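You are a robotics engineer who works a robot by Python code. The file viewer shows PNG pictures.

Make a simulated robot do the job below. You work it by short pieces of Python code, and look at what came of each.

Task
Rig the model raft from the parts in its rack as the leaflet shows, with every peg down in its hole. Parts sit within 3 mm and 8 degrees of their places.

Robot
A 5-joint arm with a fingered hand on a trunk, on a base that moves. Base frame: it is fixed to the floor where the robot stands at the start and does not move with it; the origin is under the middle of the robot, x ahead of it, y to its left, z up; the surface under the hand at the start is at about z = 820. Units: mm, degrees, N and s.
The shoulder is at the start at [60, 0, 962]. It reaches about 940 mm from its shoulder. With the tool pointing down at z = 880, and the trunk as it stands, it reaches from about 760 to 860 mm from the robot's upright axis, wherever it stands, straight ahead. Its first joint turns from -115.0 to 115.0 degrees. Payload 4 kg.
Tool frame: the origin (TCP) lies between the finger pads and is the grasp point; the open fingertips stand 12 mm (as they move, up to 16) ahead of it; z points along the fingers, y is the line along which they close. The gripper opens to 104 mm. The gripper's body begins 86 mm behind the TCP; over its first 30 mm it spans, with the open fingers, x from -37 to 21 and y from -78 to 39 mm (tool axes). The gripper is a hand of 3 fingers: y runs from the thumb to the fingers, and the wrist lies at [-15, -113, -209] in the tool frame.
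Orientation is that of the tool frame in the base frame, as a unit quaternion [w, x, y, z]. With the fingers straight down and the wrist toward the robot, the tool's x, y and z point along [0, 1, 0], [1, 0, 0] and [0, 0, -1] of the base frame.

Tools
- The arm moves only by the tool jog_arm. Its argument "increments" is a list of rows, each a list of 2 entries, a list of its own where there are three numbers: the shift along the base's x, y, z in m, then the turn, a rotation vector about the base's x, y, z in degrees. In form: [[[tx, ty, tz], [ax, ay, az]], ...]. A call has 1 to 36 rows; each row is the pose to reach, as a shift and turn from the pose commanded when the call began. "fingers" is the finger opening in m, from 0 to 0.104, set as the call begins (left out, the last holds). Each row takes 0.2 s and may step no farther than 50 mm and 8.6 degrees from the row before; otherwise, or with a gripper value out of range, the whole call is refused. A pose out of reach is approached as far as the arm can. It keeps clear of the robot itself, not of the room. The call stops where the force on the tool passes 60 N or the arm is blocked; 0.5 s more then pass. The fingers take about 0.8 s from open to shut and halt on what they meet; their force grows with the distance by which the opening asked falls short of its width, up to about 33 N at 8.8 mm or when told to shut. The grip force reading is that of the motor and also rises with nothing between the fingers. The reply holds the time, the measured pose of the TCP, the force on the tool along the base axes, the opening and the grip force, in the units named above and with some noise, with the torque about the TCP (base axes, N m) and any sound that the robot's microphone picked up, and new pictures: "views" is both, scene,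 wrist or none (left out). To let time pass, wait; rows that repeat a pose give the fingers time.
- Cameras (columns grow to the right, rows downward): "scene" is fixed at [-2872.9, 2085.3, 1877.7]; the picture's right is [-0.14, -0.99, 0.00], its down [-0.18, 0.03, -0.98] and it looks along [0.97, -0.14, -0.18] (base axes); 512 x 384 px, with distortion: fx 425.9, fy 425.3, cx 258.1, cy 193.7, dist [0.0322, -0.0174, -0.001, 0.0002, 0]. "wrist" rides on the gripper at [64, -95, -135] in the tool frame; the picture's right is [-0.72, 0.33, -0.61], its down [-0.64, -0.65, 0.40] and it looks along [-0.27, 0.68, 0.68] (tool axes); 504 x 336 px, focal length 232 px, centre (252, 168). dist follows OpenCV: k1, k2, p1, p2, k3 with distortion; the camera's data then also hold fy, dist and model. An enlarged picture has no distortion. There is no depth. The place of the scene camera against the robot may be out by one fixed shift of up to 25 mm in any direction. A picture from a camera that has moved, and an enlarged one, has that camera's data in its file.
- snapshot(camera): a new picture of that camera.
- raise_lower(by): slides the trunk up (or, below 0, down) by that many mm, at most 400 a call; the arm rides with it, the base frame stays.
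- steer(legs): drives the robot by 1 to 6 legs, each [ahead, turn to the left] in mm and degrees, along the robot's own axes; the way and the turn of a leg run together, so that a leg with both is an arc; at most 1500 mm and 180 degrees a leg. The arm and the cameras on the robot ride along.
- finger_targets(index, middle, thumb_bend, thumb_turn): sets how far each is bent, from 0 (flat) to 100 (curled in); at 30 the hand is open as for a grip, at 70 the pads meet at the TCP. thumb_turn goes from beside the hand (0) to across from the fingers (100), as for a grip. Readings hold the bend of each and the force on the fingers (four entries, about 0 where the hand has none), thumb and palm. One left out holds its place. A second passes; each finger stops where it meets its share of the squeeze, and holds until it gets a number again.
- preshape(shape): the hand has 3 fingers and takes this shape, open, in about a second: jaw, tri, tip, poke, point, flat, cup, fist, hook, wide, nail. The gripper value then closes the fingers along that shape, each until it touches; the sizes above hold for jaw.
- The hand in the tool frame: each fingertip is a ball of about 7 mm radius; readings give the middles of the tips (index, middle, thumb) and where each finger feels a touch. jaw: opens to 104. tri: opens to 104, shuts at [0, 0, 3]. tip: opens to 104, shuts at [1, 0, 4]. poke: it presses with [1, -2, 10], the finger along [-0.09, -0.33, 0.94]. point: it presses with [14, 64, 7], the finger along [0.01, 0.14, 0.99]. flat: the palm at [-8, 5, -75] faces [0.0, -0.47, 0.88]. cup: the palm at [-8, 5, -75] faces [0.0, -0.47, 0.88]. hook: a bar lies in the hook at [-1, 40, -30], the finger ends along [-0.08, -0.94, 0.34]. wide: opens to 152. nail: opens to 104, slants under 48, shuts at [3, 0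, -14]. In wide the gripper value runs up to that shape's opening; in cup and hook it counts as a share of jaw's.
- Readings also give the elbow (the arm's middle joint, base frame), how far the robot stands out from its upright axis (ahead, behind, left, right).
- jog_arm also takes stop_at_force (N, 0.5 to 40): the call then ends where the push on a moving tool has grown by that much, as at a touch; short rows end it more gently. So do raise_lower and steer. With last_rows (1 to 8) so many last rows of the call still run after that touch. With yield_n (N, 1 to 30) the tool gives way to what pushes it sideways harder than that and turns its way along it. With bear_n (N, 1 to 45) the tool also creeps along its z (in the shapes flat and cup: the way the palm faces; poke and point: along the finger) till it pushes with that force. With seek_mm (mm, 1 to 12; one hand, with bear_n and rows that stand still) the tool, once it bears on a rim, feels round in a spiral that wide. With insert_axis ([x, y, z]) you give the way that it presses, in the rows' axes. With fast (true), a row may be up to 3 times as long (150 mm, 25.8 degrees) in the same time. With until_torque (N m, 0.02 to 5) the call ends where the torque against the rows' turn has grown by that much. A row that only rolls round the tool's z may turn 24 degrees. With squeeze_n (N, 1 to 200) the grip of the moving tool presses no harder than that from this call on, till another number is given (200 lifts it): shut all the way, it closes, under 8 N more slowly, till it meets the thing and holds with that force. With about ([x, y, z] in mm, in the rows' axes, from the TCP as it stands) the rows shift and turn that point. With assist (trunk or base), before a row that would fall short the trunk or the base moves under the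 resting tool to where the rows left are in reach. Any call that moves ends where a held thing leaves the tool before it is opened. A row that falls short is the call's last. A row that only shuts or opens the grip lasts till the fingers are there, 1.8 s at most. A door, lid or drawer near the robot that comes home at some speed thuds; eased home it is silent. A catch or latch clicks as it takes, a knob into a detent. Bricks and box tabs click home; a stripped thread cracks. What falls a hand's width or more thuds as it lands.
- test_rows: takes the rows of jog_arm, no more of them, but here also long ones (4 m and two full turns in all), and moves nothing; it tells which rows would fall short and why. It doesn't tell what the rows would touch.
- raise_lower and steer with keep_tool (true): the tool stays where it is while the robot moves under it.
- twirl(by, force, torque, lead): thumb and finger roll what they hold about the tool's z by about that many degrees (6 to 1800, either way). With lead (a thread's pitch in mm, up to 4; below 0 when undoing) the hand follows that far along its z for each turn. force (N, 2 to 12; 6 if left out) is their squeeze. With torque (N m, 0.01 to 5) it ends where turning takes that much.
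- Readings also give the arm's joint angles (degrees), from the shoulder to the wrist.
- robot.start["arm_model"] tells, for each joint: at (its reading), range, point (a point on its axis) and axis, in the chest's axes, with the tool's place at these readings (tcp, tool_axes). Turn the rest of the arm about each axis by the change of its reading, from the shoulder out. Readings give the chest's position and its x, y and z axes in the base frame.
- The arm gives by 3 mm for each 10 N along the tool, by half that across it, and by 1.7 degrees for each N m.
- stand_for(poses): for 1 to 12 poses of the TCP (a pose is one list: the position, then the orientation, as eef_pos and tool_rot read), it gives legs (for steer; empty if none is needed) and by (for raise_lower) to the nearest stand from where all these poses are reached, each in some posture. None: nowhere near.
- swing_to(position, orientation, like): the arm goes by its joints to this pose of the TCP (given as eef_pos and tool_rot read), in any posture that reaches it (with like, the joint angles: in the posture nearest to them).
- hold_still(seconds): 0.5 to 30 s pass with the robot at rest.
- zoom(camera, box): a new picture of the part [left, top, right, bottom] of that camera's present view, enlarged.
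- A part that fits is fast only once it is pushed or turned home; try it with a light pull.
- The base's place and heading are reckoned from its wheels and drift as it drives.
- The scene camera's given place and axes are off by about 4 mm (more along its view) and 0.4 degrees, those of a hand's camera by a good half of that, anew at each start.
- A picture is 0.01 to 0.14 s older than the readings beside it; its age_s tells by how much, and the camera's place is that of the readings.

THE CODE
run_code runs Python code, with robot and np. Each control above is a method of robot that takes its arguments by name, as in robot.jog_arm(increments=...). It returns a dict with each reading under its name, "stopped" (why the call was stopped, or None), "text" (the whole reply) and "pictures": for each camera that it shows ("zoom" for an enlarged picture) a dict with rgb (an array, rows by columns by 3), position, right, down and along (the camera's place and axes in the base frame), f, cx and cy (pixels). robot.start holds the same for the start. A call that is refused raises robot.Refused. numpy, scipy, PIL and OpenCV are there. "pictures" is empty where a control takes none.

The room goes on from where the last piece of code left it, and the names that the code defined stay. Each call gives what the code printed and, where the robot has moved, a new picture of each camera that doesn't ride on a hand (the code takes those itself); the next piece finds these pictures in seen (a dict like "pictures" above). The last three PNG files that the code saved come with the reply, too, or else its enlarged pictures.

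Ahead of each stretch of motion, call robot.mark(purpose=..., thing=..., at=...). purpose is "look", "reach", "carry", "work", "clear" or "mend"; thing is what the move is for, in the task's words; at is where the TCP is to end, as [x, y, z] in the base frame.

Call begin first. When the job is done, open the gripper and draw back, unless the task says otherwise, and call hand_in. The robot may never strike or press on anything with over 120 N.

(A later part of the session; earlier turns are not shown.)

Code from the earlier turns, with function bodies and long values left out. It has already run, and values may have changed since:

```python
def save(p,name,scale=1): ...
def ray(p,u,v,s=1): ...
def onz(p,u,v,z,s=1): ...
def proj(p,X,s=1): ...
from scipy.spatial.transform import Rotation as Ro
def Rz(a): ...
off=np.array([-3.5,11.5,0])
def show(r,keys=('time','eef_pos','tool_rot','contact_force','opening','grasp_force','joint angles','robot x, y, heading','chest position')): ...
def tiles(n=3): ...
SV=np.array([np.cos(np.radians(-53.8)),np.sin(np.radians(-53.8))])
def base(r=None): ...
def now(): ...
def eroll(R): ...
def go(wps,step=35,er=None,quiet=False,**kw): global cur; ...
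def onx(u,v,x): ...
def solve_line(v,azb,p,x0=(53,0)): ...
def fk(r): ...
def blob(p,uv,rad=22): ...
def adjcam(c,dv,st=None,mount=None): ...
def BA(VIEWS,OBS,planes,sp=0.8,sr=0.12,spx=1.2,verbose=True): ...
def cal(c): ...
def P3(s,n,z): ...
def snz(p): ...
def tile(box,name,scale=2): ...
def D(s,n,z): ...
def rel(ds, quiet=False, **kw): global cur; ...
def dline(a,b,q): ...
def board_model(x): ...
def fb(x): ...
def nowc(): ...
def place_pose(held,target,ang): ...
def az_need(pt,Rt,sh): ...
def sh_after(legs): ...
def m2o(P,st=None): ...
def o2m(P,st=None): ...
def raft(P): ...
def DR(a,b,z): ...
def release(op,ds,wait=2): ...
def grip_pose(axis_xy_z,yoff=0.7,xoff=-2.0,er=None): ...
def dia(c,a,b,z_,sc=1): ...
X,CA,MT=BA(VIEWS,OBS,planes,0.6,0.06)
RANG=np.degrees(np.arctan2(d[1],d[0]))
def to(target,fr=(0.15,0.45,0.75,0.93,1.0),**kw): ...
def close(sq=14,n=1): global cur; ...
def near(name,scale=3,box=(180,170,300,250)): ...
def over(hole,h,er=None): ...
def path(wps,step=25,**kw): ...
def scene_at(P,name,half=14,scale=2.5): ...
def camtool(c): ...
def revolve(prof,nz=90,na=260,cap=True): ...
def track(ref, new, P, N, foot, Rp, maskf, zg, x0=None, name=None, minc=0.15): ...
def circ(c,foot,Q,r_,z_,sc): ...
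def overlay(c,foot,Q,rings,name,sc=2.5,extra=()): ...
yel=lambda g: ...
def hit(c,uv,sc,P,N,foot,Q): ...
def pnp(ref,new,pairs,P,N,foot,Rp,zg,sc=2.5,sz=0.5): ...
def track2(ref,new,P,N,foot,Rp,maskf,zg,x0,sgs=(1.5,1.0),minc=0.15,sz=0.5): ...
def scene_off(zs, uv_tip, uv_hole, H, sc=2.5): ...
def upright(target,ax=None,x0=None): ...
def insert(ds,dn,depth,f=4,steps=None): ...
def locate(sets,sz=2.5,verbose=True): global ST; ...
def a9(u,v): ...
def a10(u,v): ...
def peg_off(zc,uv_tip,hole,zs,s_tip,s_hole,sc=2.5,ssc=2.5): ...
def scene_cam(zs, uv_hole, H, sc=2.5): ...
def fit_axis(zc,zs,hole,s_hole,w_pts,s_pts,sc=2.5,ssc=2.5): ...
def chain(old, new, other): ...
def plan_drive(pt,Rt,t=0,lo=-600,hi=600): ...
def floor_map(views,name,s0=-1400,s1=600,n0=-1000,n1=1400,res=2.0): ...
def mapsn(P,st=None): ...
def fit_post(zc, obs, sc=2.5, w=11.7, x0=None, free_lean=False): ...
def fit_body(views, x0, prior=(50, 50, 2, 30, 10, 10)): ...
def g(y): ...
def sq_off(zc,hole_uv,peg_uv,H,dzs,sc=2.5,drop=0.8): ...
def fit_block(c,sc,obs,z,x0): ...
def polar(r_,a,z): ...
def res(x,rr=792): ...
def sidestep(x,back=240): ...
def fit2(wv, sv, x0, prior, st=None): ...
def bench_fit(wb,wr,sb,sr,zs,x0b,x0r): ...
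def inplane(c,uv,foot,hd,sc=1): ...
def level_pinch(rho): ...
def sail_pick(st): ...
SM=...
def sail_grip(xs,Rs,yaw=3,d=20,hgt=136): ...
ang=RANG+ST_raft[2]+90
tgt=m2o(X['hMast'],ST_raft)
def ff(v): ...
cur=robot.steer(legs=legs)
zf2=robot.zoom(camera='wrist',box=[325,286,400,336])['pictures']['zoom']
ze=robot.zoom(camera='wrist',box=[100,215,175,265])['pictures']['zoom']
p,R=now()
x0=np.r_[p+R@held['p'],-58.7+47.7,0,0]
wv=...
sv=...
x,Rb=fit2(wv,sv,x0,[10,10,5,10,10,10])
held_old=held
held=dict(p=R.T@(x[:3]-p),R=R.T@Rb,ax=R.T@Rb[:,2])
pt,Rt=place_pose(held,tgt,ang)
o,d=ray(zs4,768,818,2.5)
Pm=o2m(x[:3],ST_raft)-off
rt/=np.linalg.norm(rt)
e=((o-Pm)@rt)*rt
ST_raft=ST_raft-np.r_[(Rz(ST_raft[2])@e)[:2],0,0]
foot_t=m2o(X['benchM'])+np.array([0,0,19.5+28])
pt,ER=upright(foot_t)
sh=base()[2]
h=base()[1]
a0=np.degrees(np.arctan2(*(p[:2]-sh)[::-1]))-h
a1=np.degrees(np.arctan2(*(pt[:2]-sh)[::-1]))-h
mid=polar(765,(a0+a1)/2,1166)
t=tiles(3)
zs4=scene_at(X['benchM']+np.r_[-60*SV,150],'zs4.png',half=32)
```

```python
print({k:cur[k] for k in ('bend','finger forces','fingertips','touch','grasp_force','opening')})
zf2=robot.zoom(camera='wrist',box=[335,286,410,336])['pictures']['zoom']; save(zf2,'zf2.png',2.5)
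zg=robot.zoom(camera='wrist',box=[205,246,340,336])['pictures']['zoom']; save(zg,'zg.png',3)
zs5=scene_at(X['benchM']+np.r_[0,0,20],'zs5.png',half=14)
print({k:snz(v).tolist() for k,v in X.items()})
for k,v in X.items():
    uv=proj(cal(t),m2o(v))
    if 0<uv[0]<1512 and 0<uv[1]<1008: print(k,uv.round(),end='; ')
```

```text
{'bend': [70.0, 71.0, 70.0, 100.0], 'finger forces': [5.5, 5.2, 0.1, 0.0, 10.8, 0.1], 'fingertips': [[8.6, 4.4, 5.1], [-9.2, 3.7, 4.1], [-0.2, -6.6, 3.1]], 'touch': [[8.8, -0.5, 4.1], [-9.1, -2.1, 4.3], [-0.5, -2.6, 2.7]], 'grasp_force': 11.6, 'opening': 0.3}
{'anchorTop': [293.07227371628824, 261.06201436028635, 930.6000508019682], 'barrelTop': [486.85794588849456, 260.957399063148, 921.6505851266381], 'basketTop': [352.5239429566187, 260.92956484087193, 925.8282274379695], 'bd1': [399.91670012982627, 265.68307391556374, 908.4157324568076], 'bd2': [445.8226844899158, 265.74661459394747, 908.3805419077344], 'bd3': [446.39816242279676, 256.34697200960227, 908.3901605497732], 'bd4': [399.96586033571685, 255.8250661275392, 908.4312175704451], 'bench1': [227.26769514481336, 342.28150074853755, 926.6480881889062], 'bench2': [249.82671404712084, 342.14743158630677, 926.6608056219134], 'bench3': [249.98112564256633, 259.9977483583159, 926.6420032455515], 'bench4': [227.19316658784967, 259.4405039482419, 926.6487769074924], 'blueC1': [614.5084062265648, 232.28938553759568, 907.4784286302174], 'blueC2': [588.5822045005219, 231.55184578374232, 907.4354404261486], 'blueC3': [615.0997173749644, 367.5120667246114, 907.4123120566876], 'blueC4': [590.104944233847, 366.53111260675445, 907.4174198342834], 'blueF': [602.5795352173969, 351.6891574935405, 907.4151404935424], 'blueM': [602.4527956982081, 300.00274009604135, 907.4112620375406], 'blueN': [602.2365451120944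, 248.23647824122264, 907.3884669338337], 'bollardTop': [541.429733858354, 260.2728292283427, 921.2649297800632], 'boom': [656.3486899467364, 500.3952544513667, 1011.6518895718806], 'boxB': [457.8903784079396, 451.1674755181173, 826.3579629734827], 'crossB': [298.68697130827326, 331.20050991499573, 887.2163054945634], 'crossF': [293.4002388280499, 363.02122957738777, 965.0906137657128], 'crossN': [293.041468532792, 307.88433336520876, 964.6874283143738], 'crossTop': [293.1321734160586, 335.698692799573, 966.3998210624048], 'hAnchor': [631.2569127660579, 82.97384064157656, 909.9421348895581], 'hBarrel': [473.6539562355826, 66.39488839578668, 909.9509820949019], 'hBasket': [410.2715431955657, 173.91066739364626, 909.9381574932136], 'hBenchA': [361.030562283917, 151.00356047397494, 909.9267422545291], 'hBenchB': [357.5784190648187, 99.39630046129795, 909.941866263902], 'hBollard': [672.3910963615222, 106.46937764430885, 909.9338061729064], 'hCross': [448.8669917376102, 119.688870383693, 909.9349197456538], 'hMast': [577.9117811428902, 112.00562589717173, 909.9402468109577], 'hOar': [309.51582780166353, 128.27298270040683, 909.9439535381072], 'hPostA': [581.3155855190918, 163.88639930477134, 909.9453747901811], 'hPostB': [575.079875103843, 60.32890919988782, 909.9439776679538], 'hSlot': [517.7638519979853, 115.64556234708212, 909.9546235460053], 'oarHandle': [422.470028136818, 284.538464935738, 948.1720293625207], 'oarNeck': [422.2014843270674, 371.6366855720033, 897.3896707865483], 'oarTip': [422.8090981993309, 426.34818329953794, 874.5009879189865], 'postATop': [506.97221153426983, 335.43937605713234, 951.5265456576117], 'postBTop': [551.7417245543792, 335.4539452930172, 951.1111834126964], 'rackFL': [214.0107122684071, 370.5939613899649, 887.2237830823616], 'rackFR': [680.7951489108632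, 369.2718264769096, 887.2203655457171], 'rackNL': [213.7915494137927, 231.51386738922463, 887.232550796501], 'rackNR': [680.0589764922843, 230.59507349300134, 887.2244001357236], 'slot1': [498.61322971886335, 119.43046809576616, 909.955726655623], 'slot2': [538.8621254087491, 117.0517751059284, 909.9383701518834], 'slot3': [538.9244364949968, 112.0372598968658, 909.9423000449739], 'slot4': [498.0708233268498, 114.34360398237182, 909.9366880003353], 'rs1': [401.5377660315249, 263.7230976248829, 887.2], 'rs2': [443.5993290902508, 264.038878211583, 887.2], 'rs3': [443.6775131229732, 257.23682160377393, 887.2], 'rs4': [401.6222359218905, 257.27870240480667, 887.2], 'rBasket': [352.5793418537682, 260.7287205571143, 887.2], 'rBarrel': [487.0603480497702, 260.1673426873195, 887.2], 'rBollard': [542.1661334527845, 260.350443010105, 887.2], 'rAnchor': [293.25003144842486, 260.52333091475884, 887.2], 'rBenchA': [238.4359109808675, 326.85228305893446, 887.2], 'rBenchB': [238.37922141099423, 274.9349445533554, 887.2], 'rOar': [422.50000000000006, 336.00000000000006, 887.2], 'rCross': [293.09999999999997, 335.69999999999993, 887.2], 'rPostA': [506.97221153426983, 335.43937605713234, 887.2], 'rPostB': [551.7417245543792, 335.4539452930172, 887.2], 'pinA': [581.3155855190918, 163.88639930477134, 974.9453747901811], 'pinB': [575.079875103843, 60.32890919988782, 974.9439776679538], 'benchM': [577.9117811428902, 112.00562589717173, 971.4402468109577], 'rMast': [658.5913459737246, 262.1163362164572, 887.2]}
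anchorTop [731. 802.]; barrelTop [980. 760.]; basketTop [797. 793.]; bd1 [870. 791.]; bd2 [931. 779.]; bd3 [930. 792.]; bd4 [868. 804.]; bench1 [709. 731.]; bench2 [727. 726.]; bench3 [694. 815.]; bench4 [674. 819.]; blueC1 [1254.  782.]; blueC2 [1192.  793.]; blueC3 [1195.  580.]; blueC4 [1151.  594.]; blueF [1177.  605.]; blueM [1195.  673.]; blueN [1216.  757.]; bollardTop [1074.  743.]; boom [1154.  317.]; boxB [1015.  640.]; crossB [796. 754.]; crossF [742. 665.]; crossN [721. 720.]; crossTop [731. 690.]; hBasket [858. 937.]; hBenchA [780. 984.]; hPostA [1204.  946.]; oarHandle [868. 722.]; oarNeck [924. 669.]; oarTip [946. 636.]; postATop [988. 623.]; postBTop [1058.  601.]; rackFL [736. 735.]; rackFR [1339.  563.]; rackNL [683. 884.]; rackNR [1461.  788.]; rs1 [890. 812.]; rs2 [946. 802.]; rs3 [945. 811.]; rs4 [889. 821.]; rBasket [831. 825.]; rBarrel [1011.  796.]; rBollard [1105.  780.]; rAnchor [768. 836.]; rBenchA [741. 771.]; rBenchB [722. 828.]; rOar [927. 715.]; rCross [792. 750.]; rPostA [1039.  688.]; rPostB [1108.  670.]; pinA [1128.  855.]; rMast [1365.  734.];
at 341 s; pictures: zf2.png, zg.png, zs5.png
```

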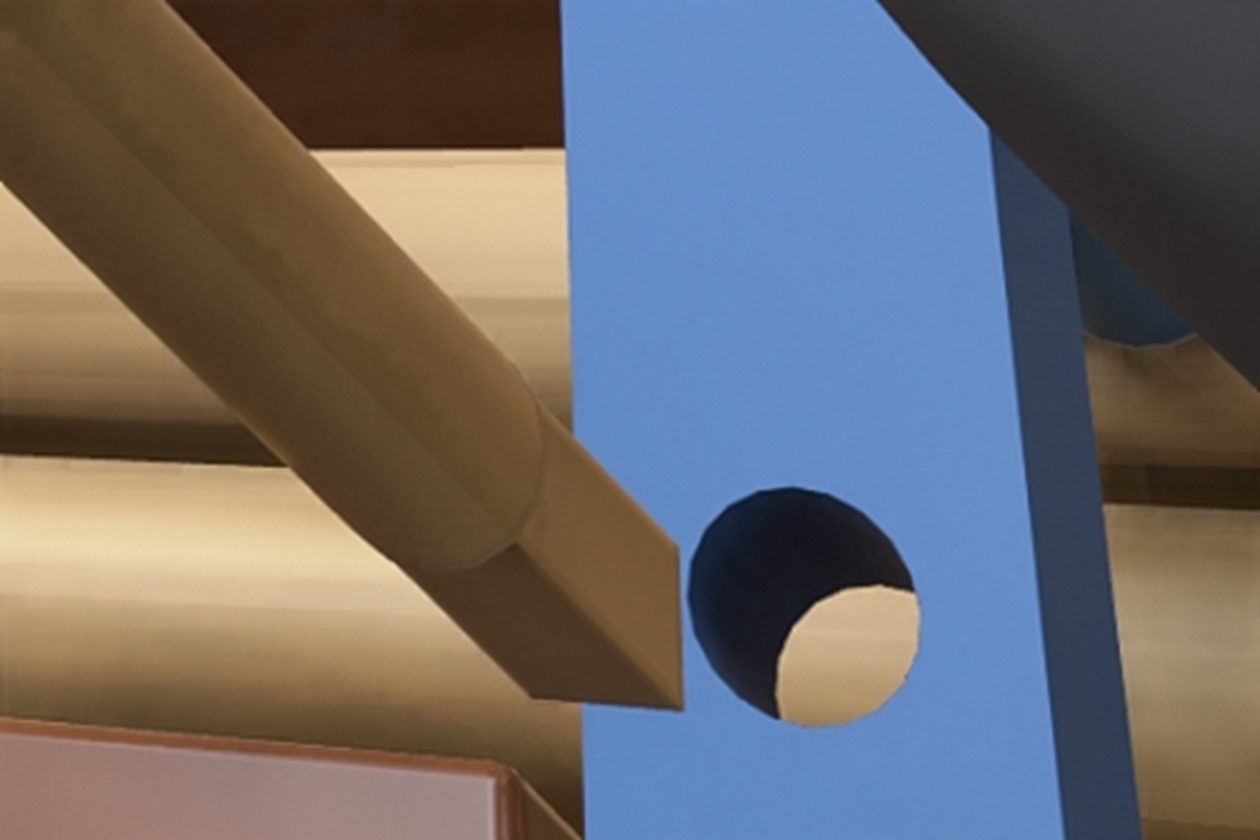

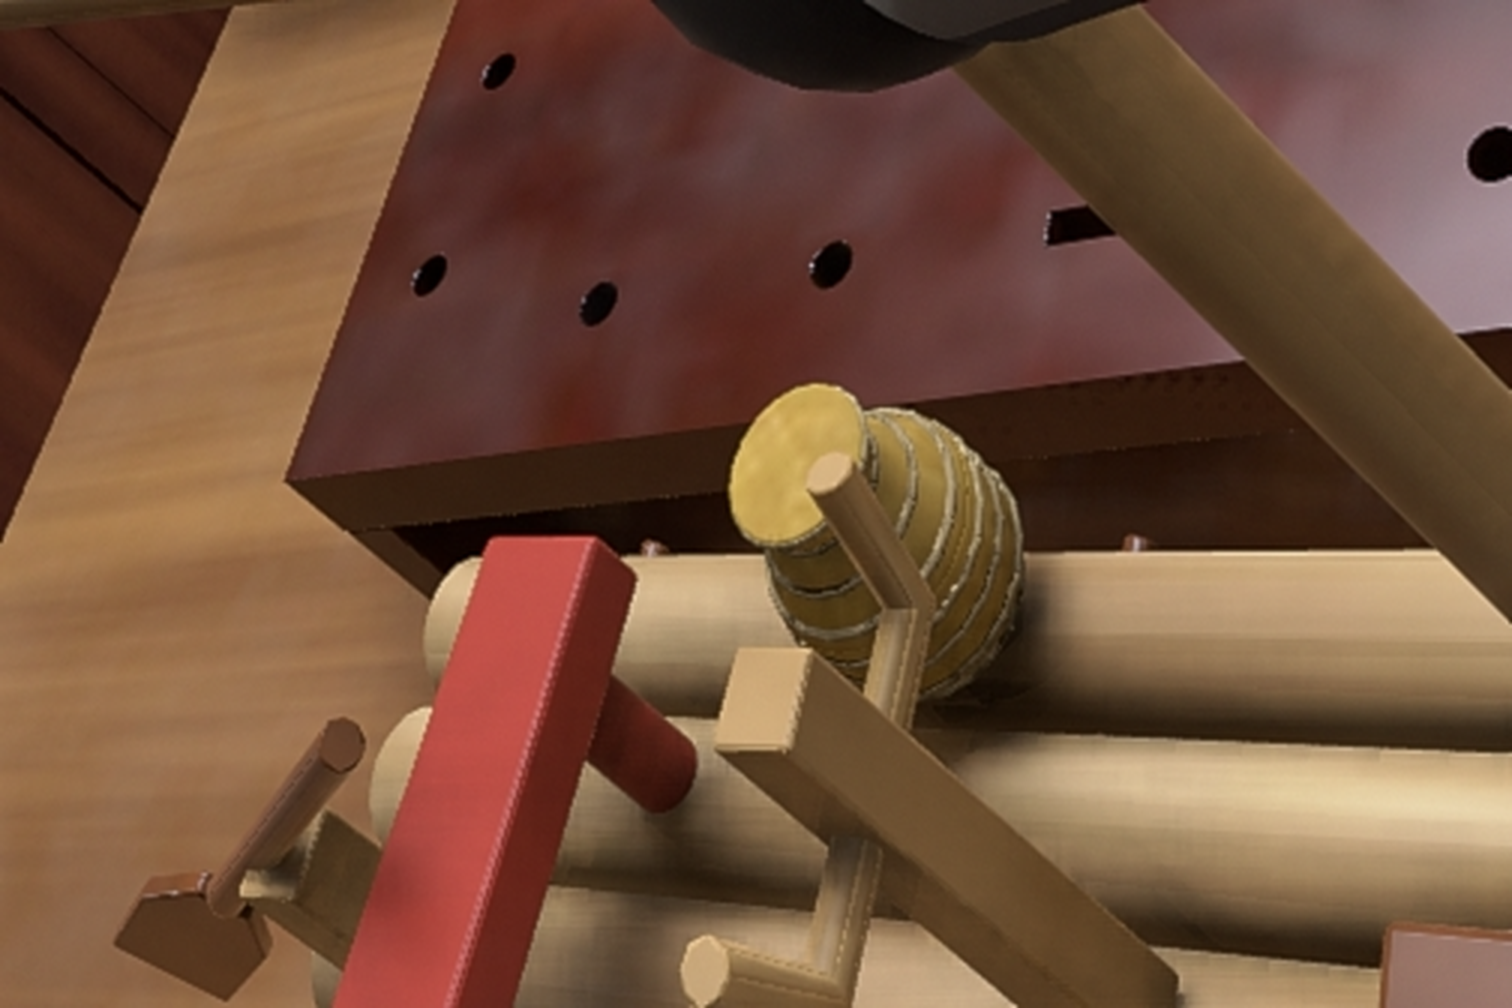

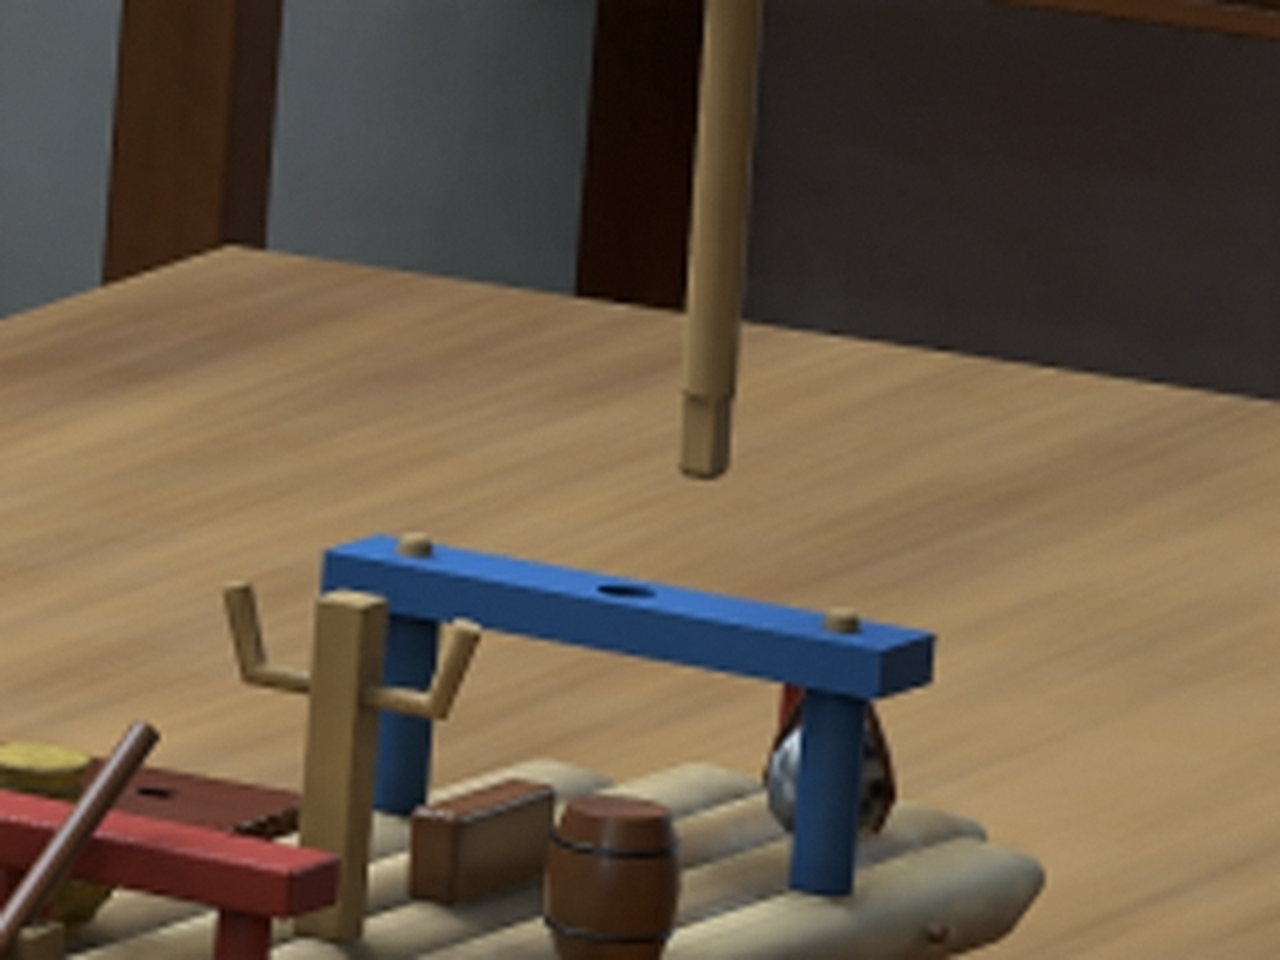

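```python
X['crossOn']=X['hCross']+np.array([0,0,79.2]); X['basketOn']=X['hBasket']+np.array([0,0,38.6])
ST=ST_raft.copy()
st_r=locate([(zg,{'rackNL':(288,481),'rBenchB':(429,275),'rBenchA':(499,71),'rAnchor':(598,303),'rBasket':(831,264),'rBarrel':(1493,154)},3)]).copy()
st_a=locate([(zg,{'crossOn':(766,698),'basketOn':(797,465)},3),(zf2,{'benchM':(804,607)},2.5)]).copy()
a=onz(cal(zg),640,556,905,3); b=onz(cal(zg),1430,549,905,3); c_=onz(cal(zf2),565,149,905,2.5)
print('log edge heading',np.degrees(np.arctan2(*(b-a)[1::-1])),np.degrees(np.arctan2(*(c_-a)[1::-1])),'expected',RANG+st_a[2],RANG+st_r[2])
a=onz(cal(zf2),561,0,972,2.5); b=onz(cal(zf2),585,840,972,2.5); print('bench edge',np.degrees(np.arctan2(*(a-b)[1::-1]))-90)
a=onz(cal(zf2),992,130,972,2.5); b=onz(cal(zf2),1063,840,972,2.5); print('bench edge',np.degrees(np.arctan2(*(a-b)[1::-1]))-90)
ST_raft=st_a.copy(); ST=st_a.copy()
p,R=now()
x0=np.r_[p+R@held['p'],27.5,0,0]
wv=[(t,1,[(SM['k2'],(302,279)),(SM['top'],(14,165)),(SM['end'],(412,760))],5),
    (zf2,2.5,[((-4,-4,-19),(683,710)),((-4,4,-19),(531,697)),((4,-4,-19),(679,546)),((-4,-4,-0.6),(517,540))],3)]
sv=(zs4,2.5,[(SM['top'],(684,21)),(SM['k2'],(724,140)),(SM['k1'],(741,288)),(SM['foot'],(716,685)),((0,0,-19),(714,725)),(SM['end'],(467,474))],3)
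x,Rb=fit2(wv,sv,x0,[10,10,5,10,10,10])
tip=x[:3]+Rb@np.array([0,0,-19.]); H=m2o(X['benchM'])
print('tip-hole',snz(tip)-snz(H),'wanted heading',RANG+ST[2]+90)
print(scene_off(zs5,(705,473),(626,590),X['benchM']))
```

```text
stand [-16.63, -49.34, -3.83, 0.69] {'rackNL': [-1.1, -0.5], 'rBenchB': [0.6, 0.2], 'rBenchA': [0.5, 0.1], 'rAnchor': [0.3, 0.6], 'rBasket': [-0.3, 0.0], 'rBarrel': [-0.1, -0.3]}
stand [-8.8, -47.86, -4.48, 0.14] {'crossOn': [-1.1, 0.5], 'basketOn': [3.9, -0.2], 'benchM': [-0.0, -0.2]}
log edge heading -61.368788102308905 -61.45221953707774 expected -61.74563405207365 -61.0974879398253
bench edge -61.393950973209144
bench edge -61.775884400555654
at [ 607.1   51.4 1020.7] heading 27.27 lean s,n [-1.5 -0.3] +- [0.1 0.4 0.6 0.3 0.2 0.2] res [ 0.4  0.8  0.1  0.1 -0.6 -1.3  1.   0.8  0.6  0.4  0.8  0.3 -2.3 -1.4  1.3  1.1  0.2  1.6 -0.8 -1.1 -0.4  0.1 -0.7 -0.   0.4 -1.6]
tip-hole [ -0.1 -14.8  30.1] wanted heading 28.254365947926352
(15.13, 29.51, [0.39, -0.92])
at 341 s; pictures: none, as the robot has not moved
```

```python
held_old=held
held=dict(p=R.T@(x[:3]-p),R=R.T@Rb,ax=R.T@Rb[:,2]); print(held['p'],Ro.from_matrix(held['R']@held_old['R'].T).as_rotvec(degrees=True))
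Q=np.array([onz(cal(zf2),*uv,tip[2],2.5) for uv in ((683,710),(531,697),(679,546))])
print('peg edges',np.linalg.norm(Q[1]-Q[0]),np.linalg.norm(Q[2]-Q[0]),np.degrees(np.arctan2(*(Q[1]-Q[0])[1::-1]))-90,np.degrees(np.arctan2(*(Q[2]-Q[0])[1::-1])))
Q=np.array([onz(cal(zg),*uv,989,3) for uv in ((792,751),(716,749),(811,649),(741,647))])
print('cross edges',np.degrees(np.arctan2(*(Q[1]-Q[0])[1::-1]))-90,np.degrees(np.arctan2(*(Q[3]-Q[2])[1::-1]))-90,np.degrees(np.arctan2(*(Q[2]-Q[0])[1::-1])),np.degrees(np.arctan2(*(Q[3]-Q[1])[1::-1])))
ang=28.5
pt,Rt=place_pose(held,m2o(X['hMast']),ang); print(eroll(Rt),az_need(pt,Rt,base()[2]))
dd,pre=plan_drive(pt,Rt,0,-200,200)
```

```text
[-139.3   -7.    -4.1] [-0.  -1.3 -0.7]
peg edges 7.858164315251059 7.970383104557585 28.216684152964035 27.310568195035252
cross edges 29.688078133180127 28.2755689215127 33.142663360538926 30.13919237886677
(np.float64(80.78792512676623), np.float64(3.1270668576679896), 85.41437361000754) -2.1847042218375066
drive 28.77515201111691 shoulder [1147.4 -440.9] centre [1104.5 -482.9] heading -9.392619347627154 pre [ 570.9   51.2 1048.6]
at 341 s; pictures: none, as the robot has not moved
```

```python
cur=robot.steer(legs=[[26.,0.]],stop_at_force=15); show(cur)
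print({k:cur[k] for k in ('bend','finger forces','fingertips','touch','grasp_force','opening')})
t=tiles(3); save(t,'t.png',1)
zf2=robot.zoom(camera='wrist',box=[335,286,410,336])['pictures']['zoom']; save(zf2,'zf2.png',2.5)
zs4=scene_at(X['benchM']+np.r_[-60*SV,150],'zs4.png',half=32)
print(proj(cal(zf2),m2o(X['benchM']),2.5))
```

```text
stopped: None | time=341.9 eef_pos=[732.9, -125.2, 1158.3] tool_rot=[-0.56, 0.379, 0.643, 0.36] contact_force=[0.4, 0.2, -0.5] opening=0.3 grasp_force=12.0 joint angles=[-89.0, 32.7, 0.0, 96.3, 0.0, -35.1, 84.2] robot x, y, heading=[570.2, -859.0, -9.6] chest position=[575.1, -858.8, 1090.5]
{'bend': [70.0, 71.0, 70.0, 100.0], 'finger forces': [5.7, 5.2, 0.1, 0.1, 10.9, 0.0], 'fingertips': [[8.6, 4.4, 5.1], [-10.2, 3.8, 4.2], [-0.2, -6.6, 3.1]], 'touch': [[8.9, -0.1, 4.4], [-9.1, -0.6, 4.3], [1.2, -1.8, 1.8]], 'grasp_force': 12.0, 'opening': 0.3}
[546.8 993.6]
at 342 s; pictures: scene, t.png, zf2.png, zs4.png
```

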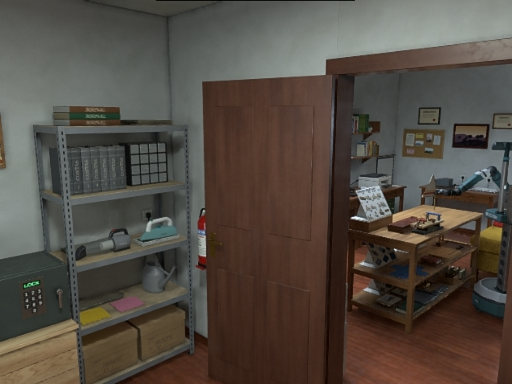

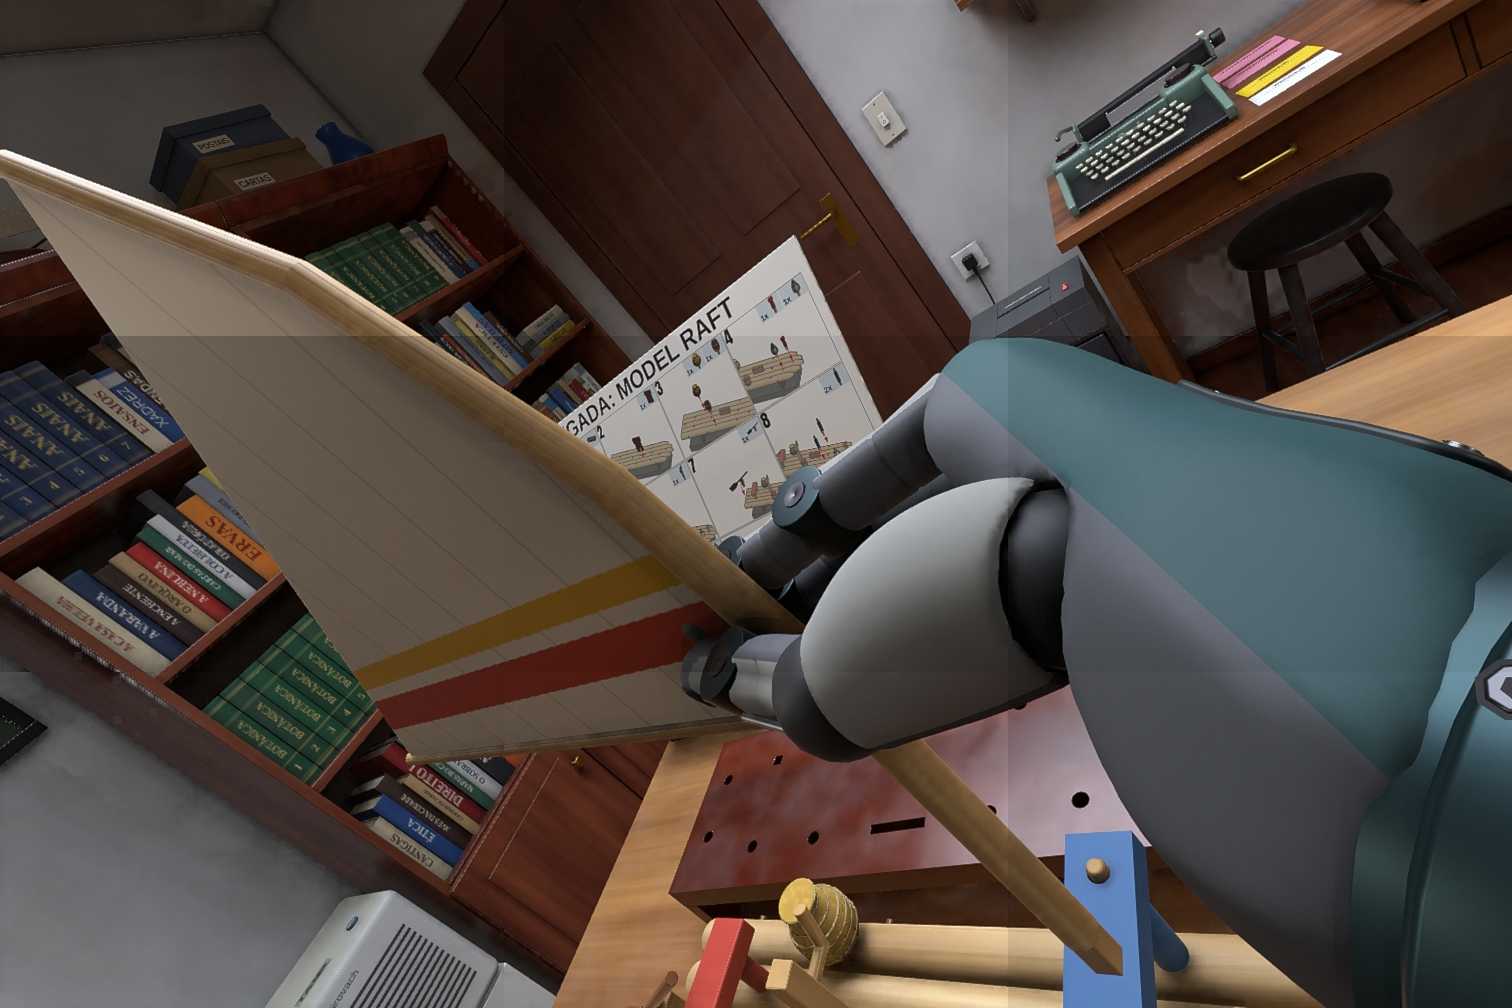

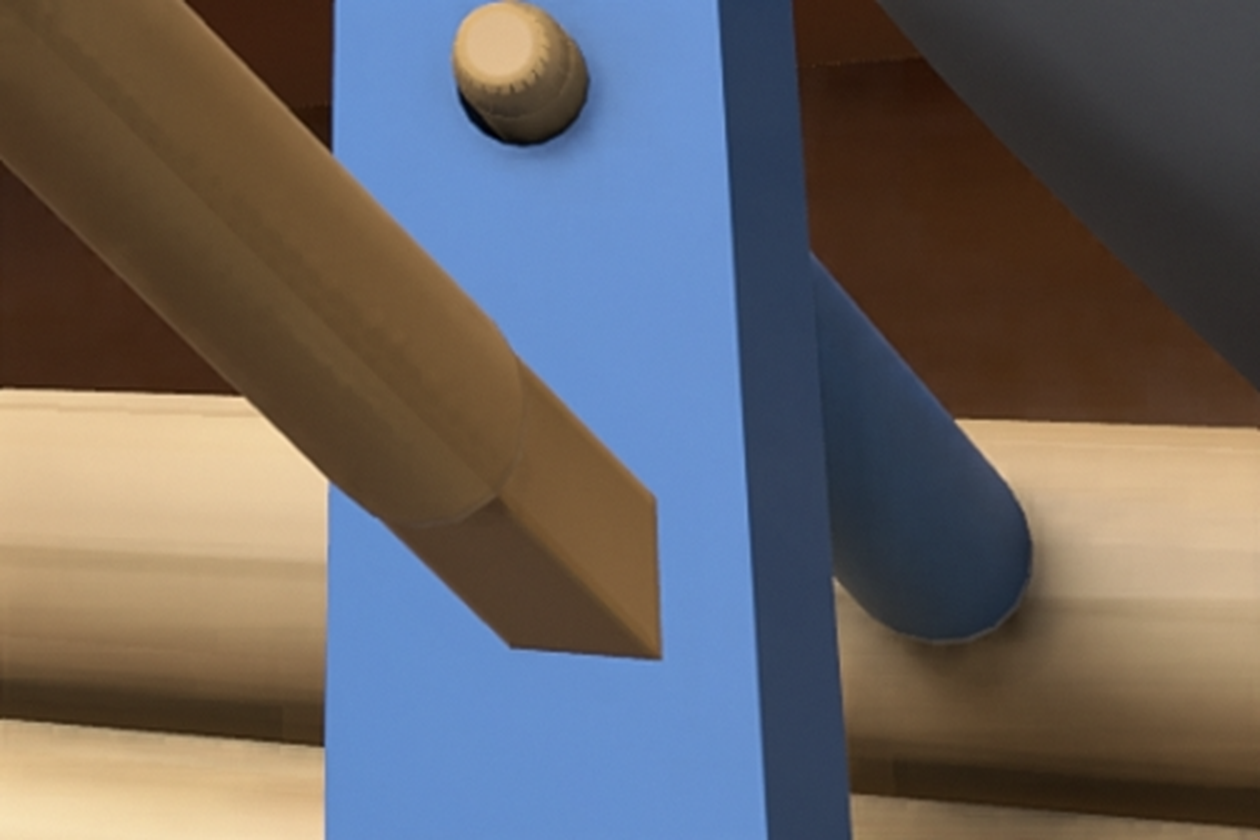

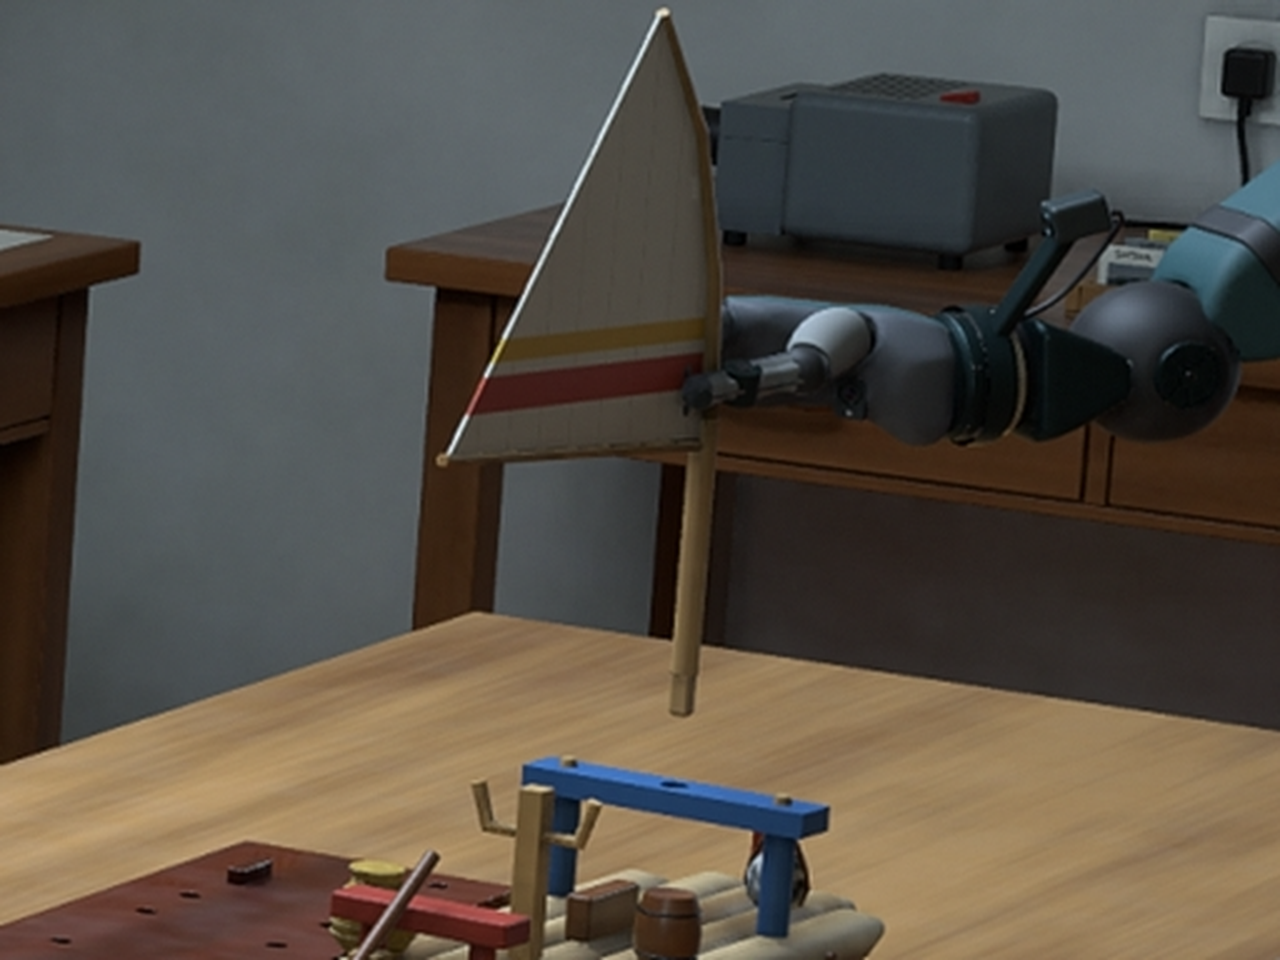

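```python
ST=ST_raft.copy()
print('pinA',proj(cal(zf2),m2o(X['pinA']),2.5),snz(onz(cal(zf2),500,45,m2o(X['pinA'])[2]+0.5,2.5))-snz(m2o(X['pinA'])))
p,R=now()
x0=np.r_[p+R@held['p'],27.5,0,0]
wv=[(t,1,[(SM['k2'],(299,279)),(SM['top'],(4,163)),(SM['end'],(409,759))],5),
    (zf2,2.5,[((-4,-4,-19),(662,660)),((-4,4,-19),(511,647)),((4,-4,-19),(657,497)),((-4,-4,-0.6),(497,497))],3)]
sv=(zs4,2.5,[(SM['top'],(663,13)),(SM['k2'],(702,131)),(SM['k1'],(715,279)),(SM['foot'],(684,674)),((0,0,-19),(682,714)),(SM['end'],(442,460))],3)
x,Rb=fit2(wv,sv,x0,[10,10,5,10,10,10])
tip=x[:3]+Rb@np.array([0,0,-19.]); H=m2o(X['benchM'])
print('tip-hole',snz(tip)-snz(H))
print(scene_off(zs4,(682,714),(674,784),X['benchM']))
held_old=held
held=dict(p=R.T@(x[:3]-p),R=R.T@Rb,ax=R.T@Rb[:,2]); print(held['p'],Ro.from_matrix(held['R']@held_old['R'].T).as_rotvec(degrees=True))
pt,Rt=place_pose(held,m2o(X['hMast']),ang); print(eroll(Rt),az_need(pt,Rt,base()[2]))
```

```text
pinA [514.3  65.9] [-0.5  1.2  0.5]
at [ 624.5   73.  1020.3] heading 27.47 lean s,n [-1.3 -1.1] +- [0.1 0.4 0.6 0.3 0.2 0.2] res [ 0.2  0.8 -0.   0.1 -0.4 -1.7  0.6  0.7  0.5  0.6  0.7  0.7 -1.8 -1.9  1.4  1.1 -0.2  1.9 -0.6 -1.1 -0.3 -0.1 -0.8 -0.4  0.5 -1.5]
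tip-hole [17.2  7.1 29.7]
(1.13, 33.7, [0.39, -0.92])
[-139.4   -4.9   -3. ] [-0.1  0.4 -0.7]
(np.float64(80.83100285431722), np.float64(3.8527152961641895), 85.75983408724915) -0.2099914581734197
at 342 s; pictures: none, as the robot has not moved
```

```python
H=m2o(X['benchM'])+D(-0.4,0.9,0)
pt,ER=upright(H+np.array([0,0,19+6.]))
p,R=now()
go([p+(pt-p)*np.array([0.7,0.7,0.45]),pt],step=7,er=ER)
def look(nm=''):
    global t,zf2,zs4,zs5
    t=tiles(3)
    zf2=robot.zoom(camera='wrist',box=[335,286,410,336])['pictures']['zoom']; save(zf2,'zf2.png',2.5)
    zs5=scene_at(X['benchM']+np.r_[0,0,0],'zs5.png',half=14)
    save(t,'t.png',1)
look()
```

```text
stopped: None | time=344.3 eef_pos=[722.3, -117.2, 1135.6] contact_force=[0.5, 0.3, -0.8] opening=0.3 grasp_force=12.1 finger forces=[5.9, 4.8, 0.0, 0.0, 10.6, 0.0]
   tool [ 722.9 -117.1 1135.2] err [ 0.7 -0.5  0.1] az/el/roll [80.55, 4.04, 85.47] rows 7
at 344 s; pictures: scene, zf2.png, zs5.png, t.png
```

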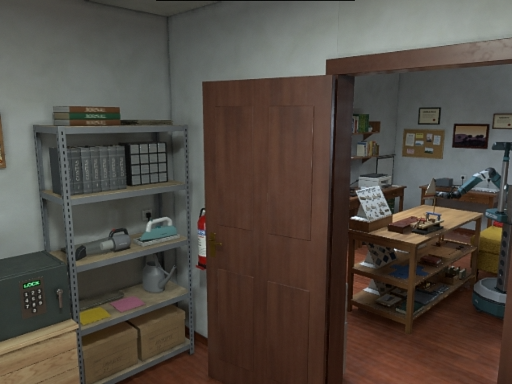

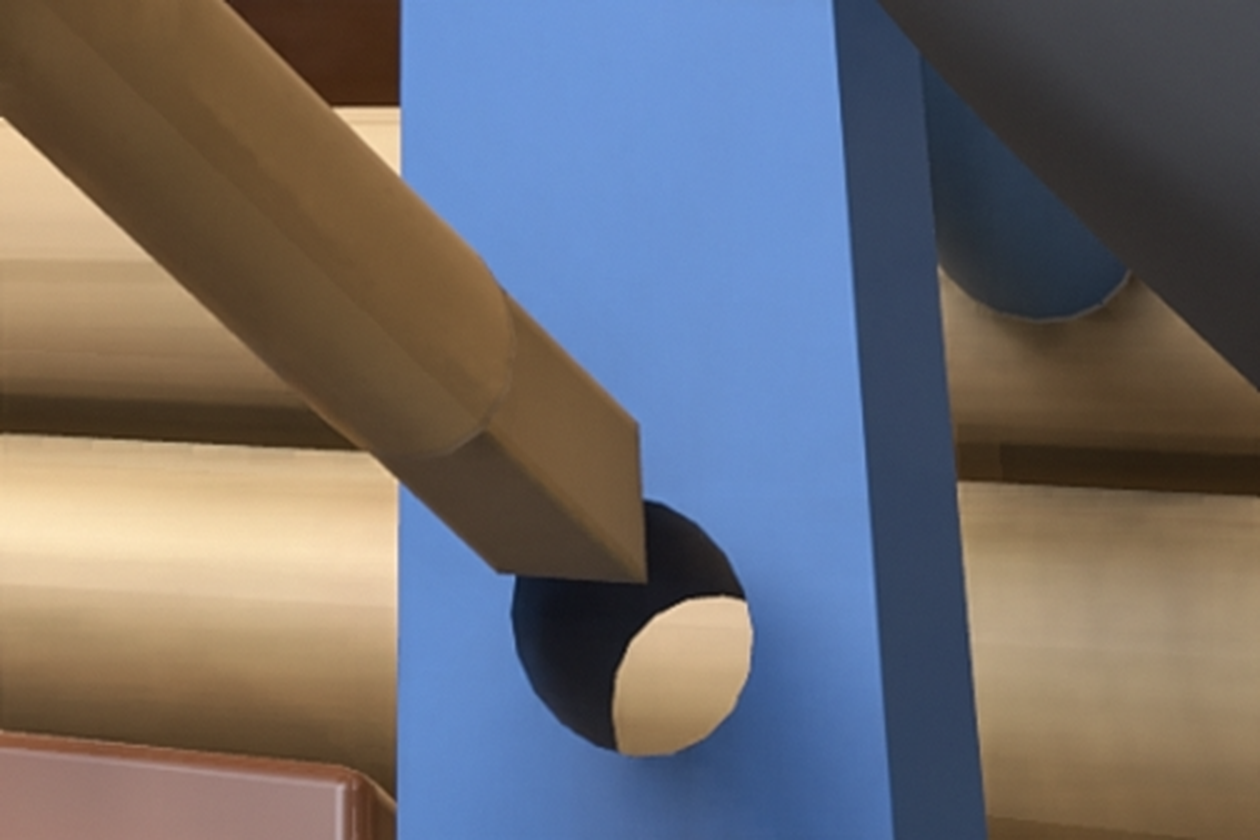

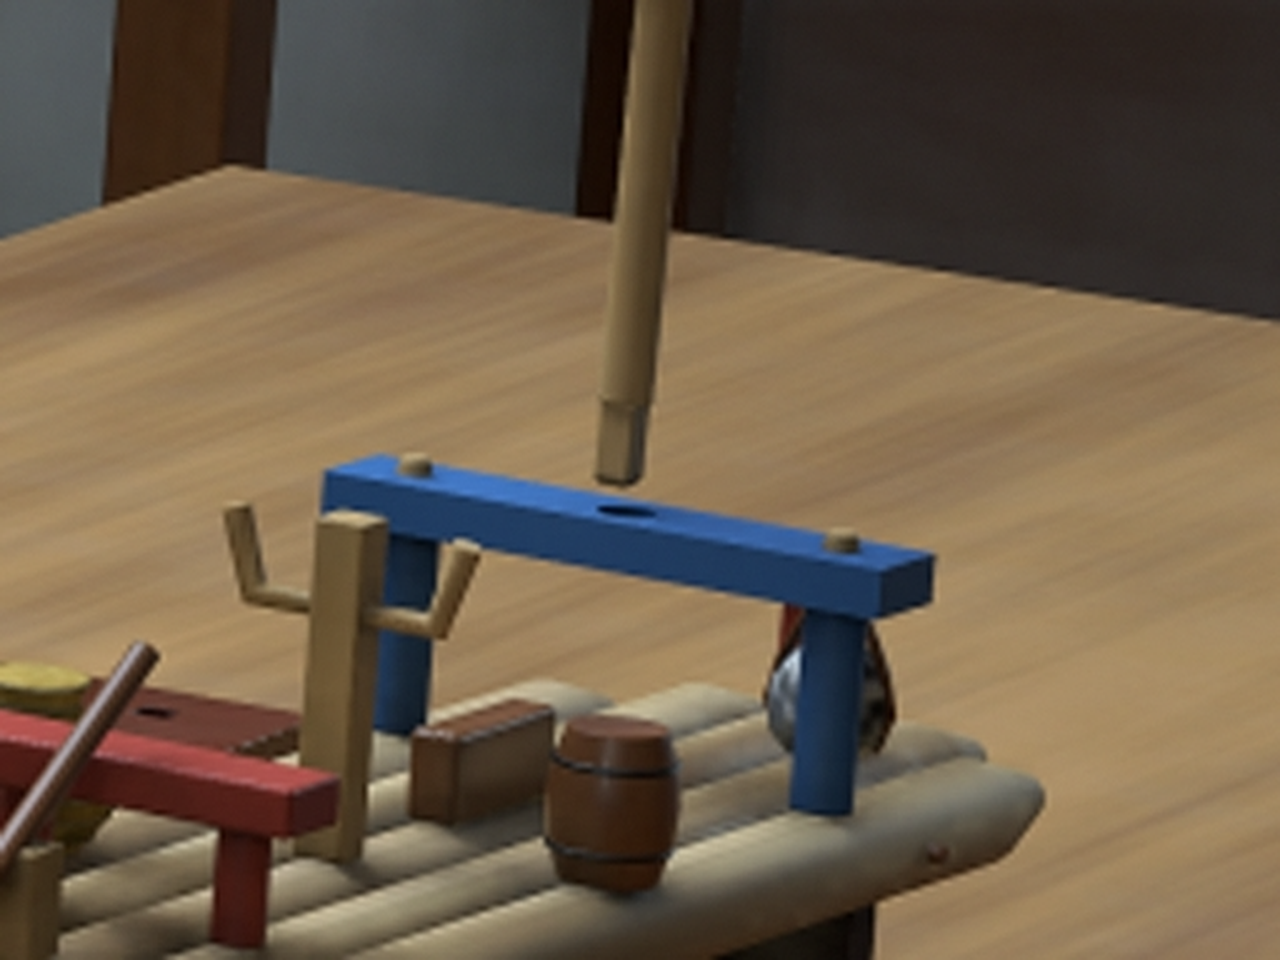

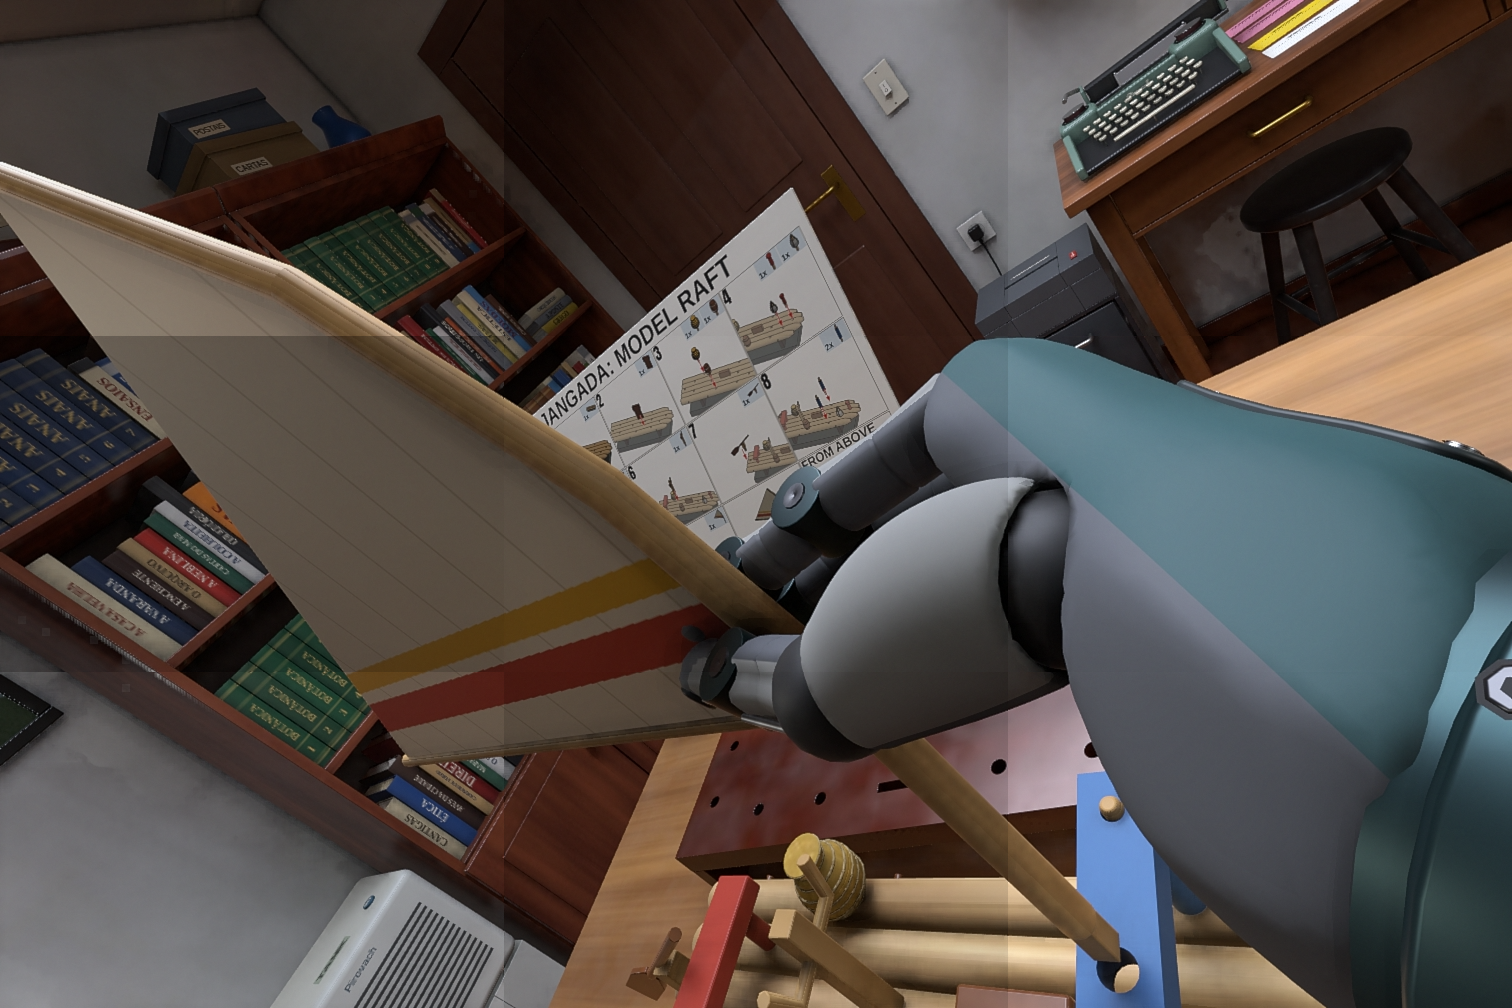

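```python
zs4=scene_at(X['benchM']+np.r_[-60*SV,125],'zs4.png',half=32)
Hb=onz(cal(zf2),633,627,m2o(X['benchM'])[2],2.5); print('hole',snz(Hb)-snz(m2o(X['benchM'])))
print(scene_off(zs5,(619,481),(626,511),X['benchM']))
for dz in (5,6,7,8,9):
    Q=np.array([onz(cal(zf2),*uv,Hb[2]+dz,2.5) for uv in ((647,583),(498,573),(639,424))])
    e=snz((Q[1]+Q[2])/2)-snz(Hb)
    print(dz,e,'lat',round(e[0]*0.39-e[1]*0.92,2),np.linalg.norm(Q[1]-Q[0]).round(2),np.linalg.norm(Q[2]-Q[0]).round(2),np.degrees(np.arctan2(*(Q[1]-Q[0])[1::-1])).round(1)-90,np.degrees(np.arctan2(*(Q[2]-Q[0])[1::-1])).round(1))
a=onz(cal(zf2),402,0,972,2.5); b=onz(cal(zf2),398,840,972,2.5); print('bench edge',np.degrees(np.arctan2(*(a-b)[1::-1])))
a=onz(cal(zf2),833,0,972,2.5); b=onz(cal(zf2),887,840,972,2.5); print('bench edge',np.degrees(np.arctan2(*(a-b)[1::-1])))
a=onz(cal(t),870,878,905); b=onz(cal(t),1075,878,905); print('log',np.degrees(np.arctan2(*(b-a)[1::-1]))+90)
```

```text
hole [1.  1.5 0. ]
(-2.02, 7.05, [0.39, -0.92])
5 [-0.5  4.3  5. ] lat -4.13 8.04 8.06 28.799999999999997 29.7
6 [-0.   3.8  6. ] lat -3.52 8.01 8.02 28.799999999999997 29.7
7 [0.4 3.3 7. ] lat -2.92 7.97 7.99 28.799999999999997 29.7
8 [0.8 2.8 8. ] lat -2.31 7.94 7.95 28.799999999999997 29.7
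9 [1.2 2.3 9. ] lat -1.7 7.9 7.92 28.799999999999997 29.7
bench edge 28.846329941267257
bench edge 28.32242986926288
log 28.36945251923595
at 344 s; pictures: zs4.png
```

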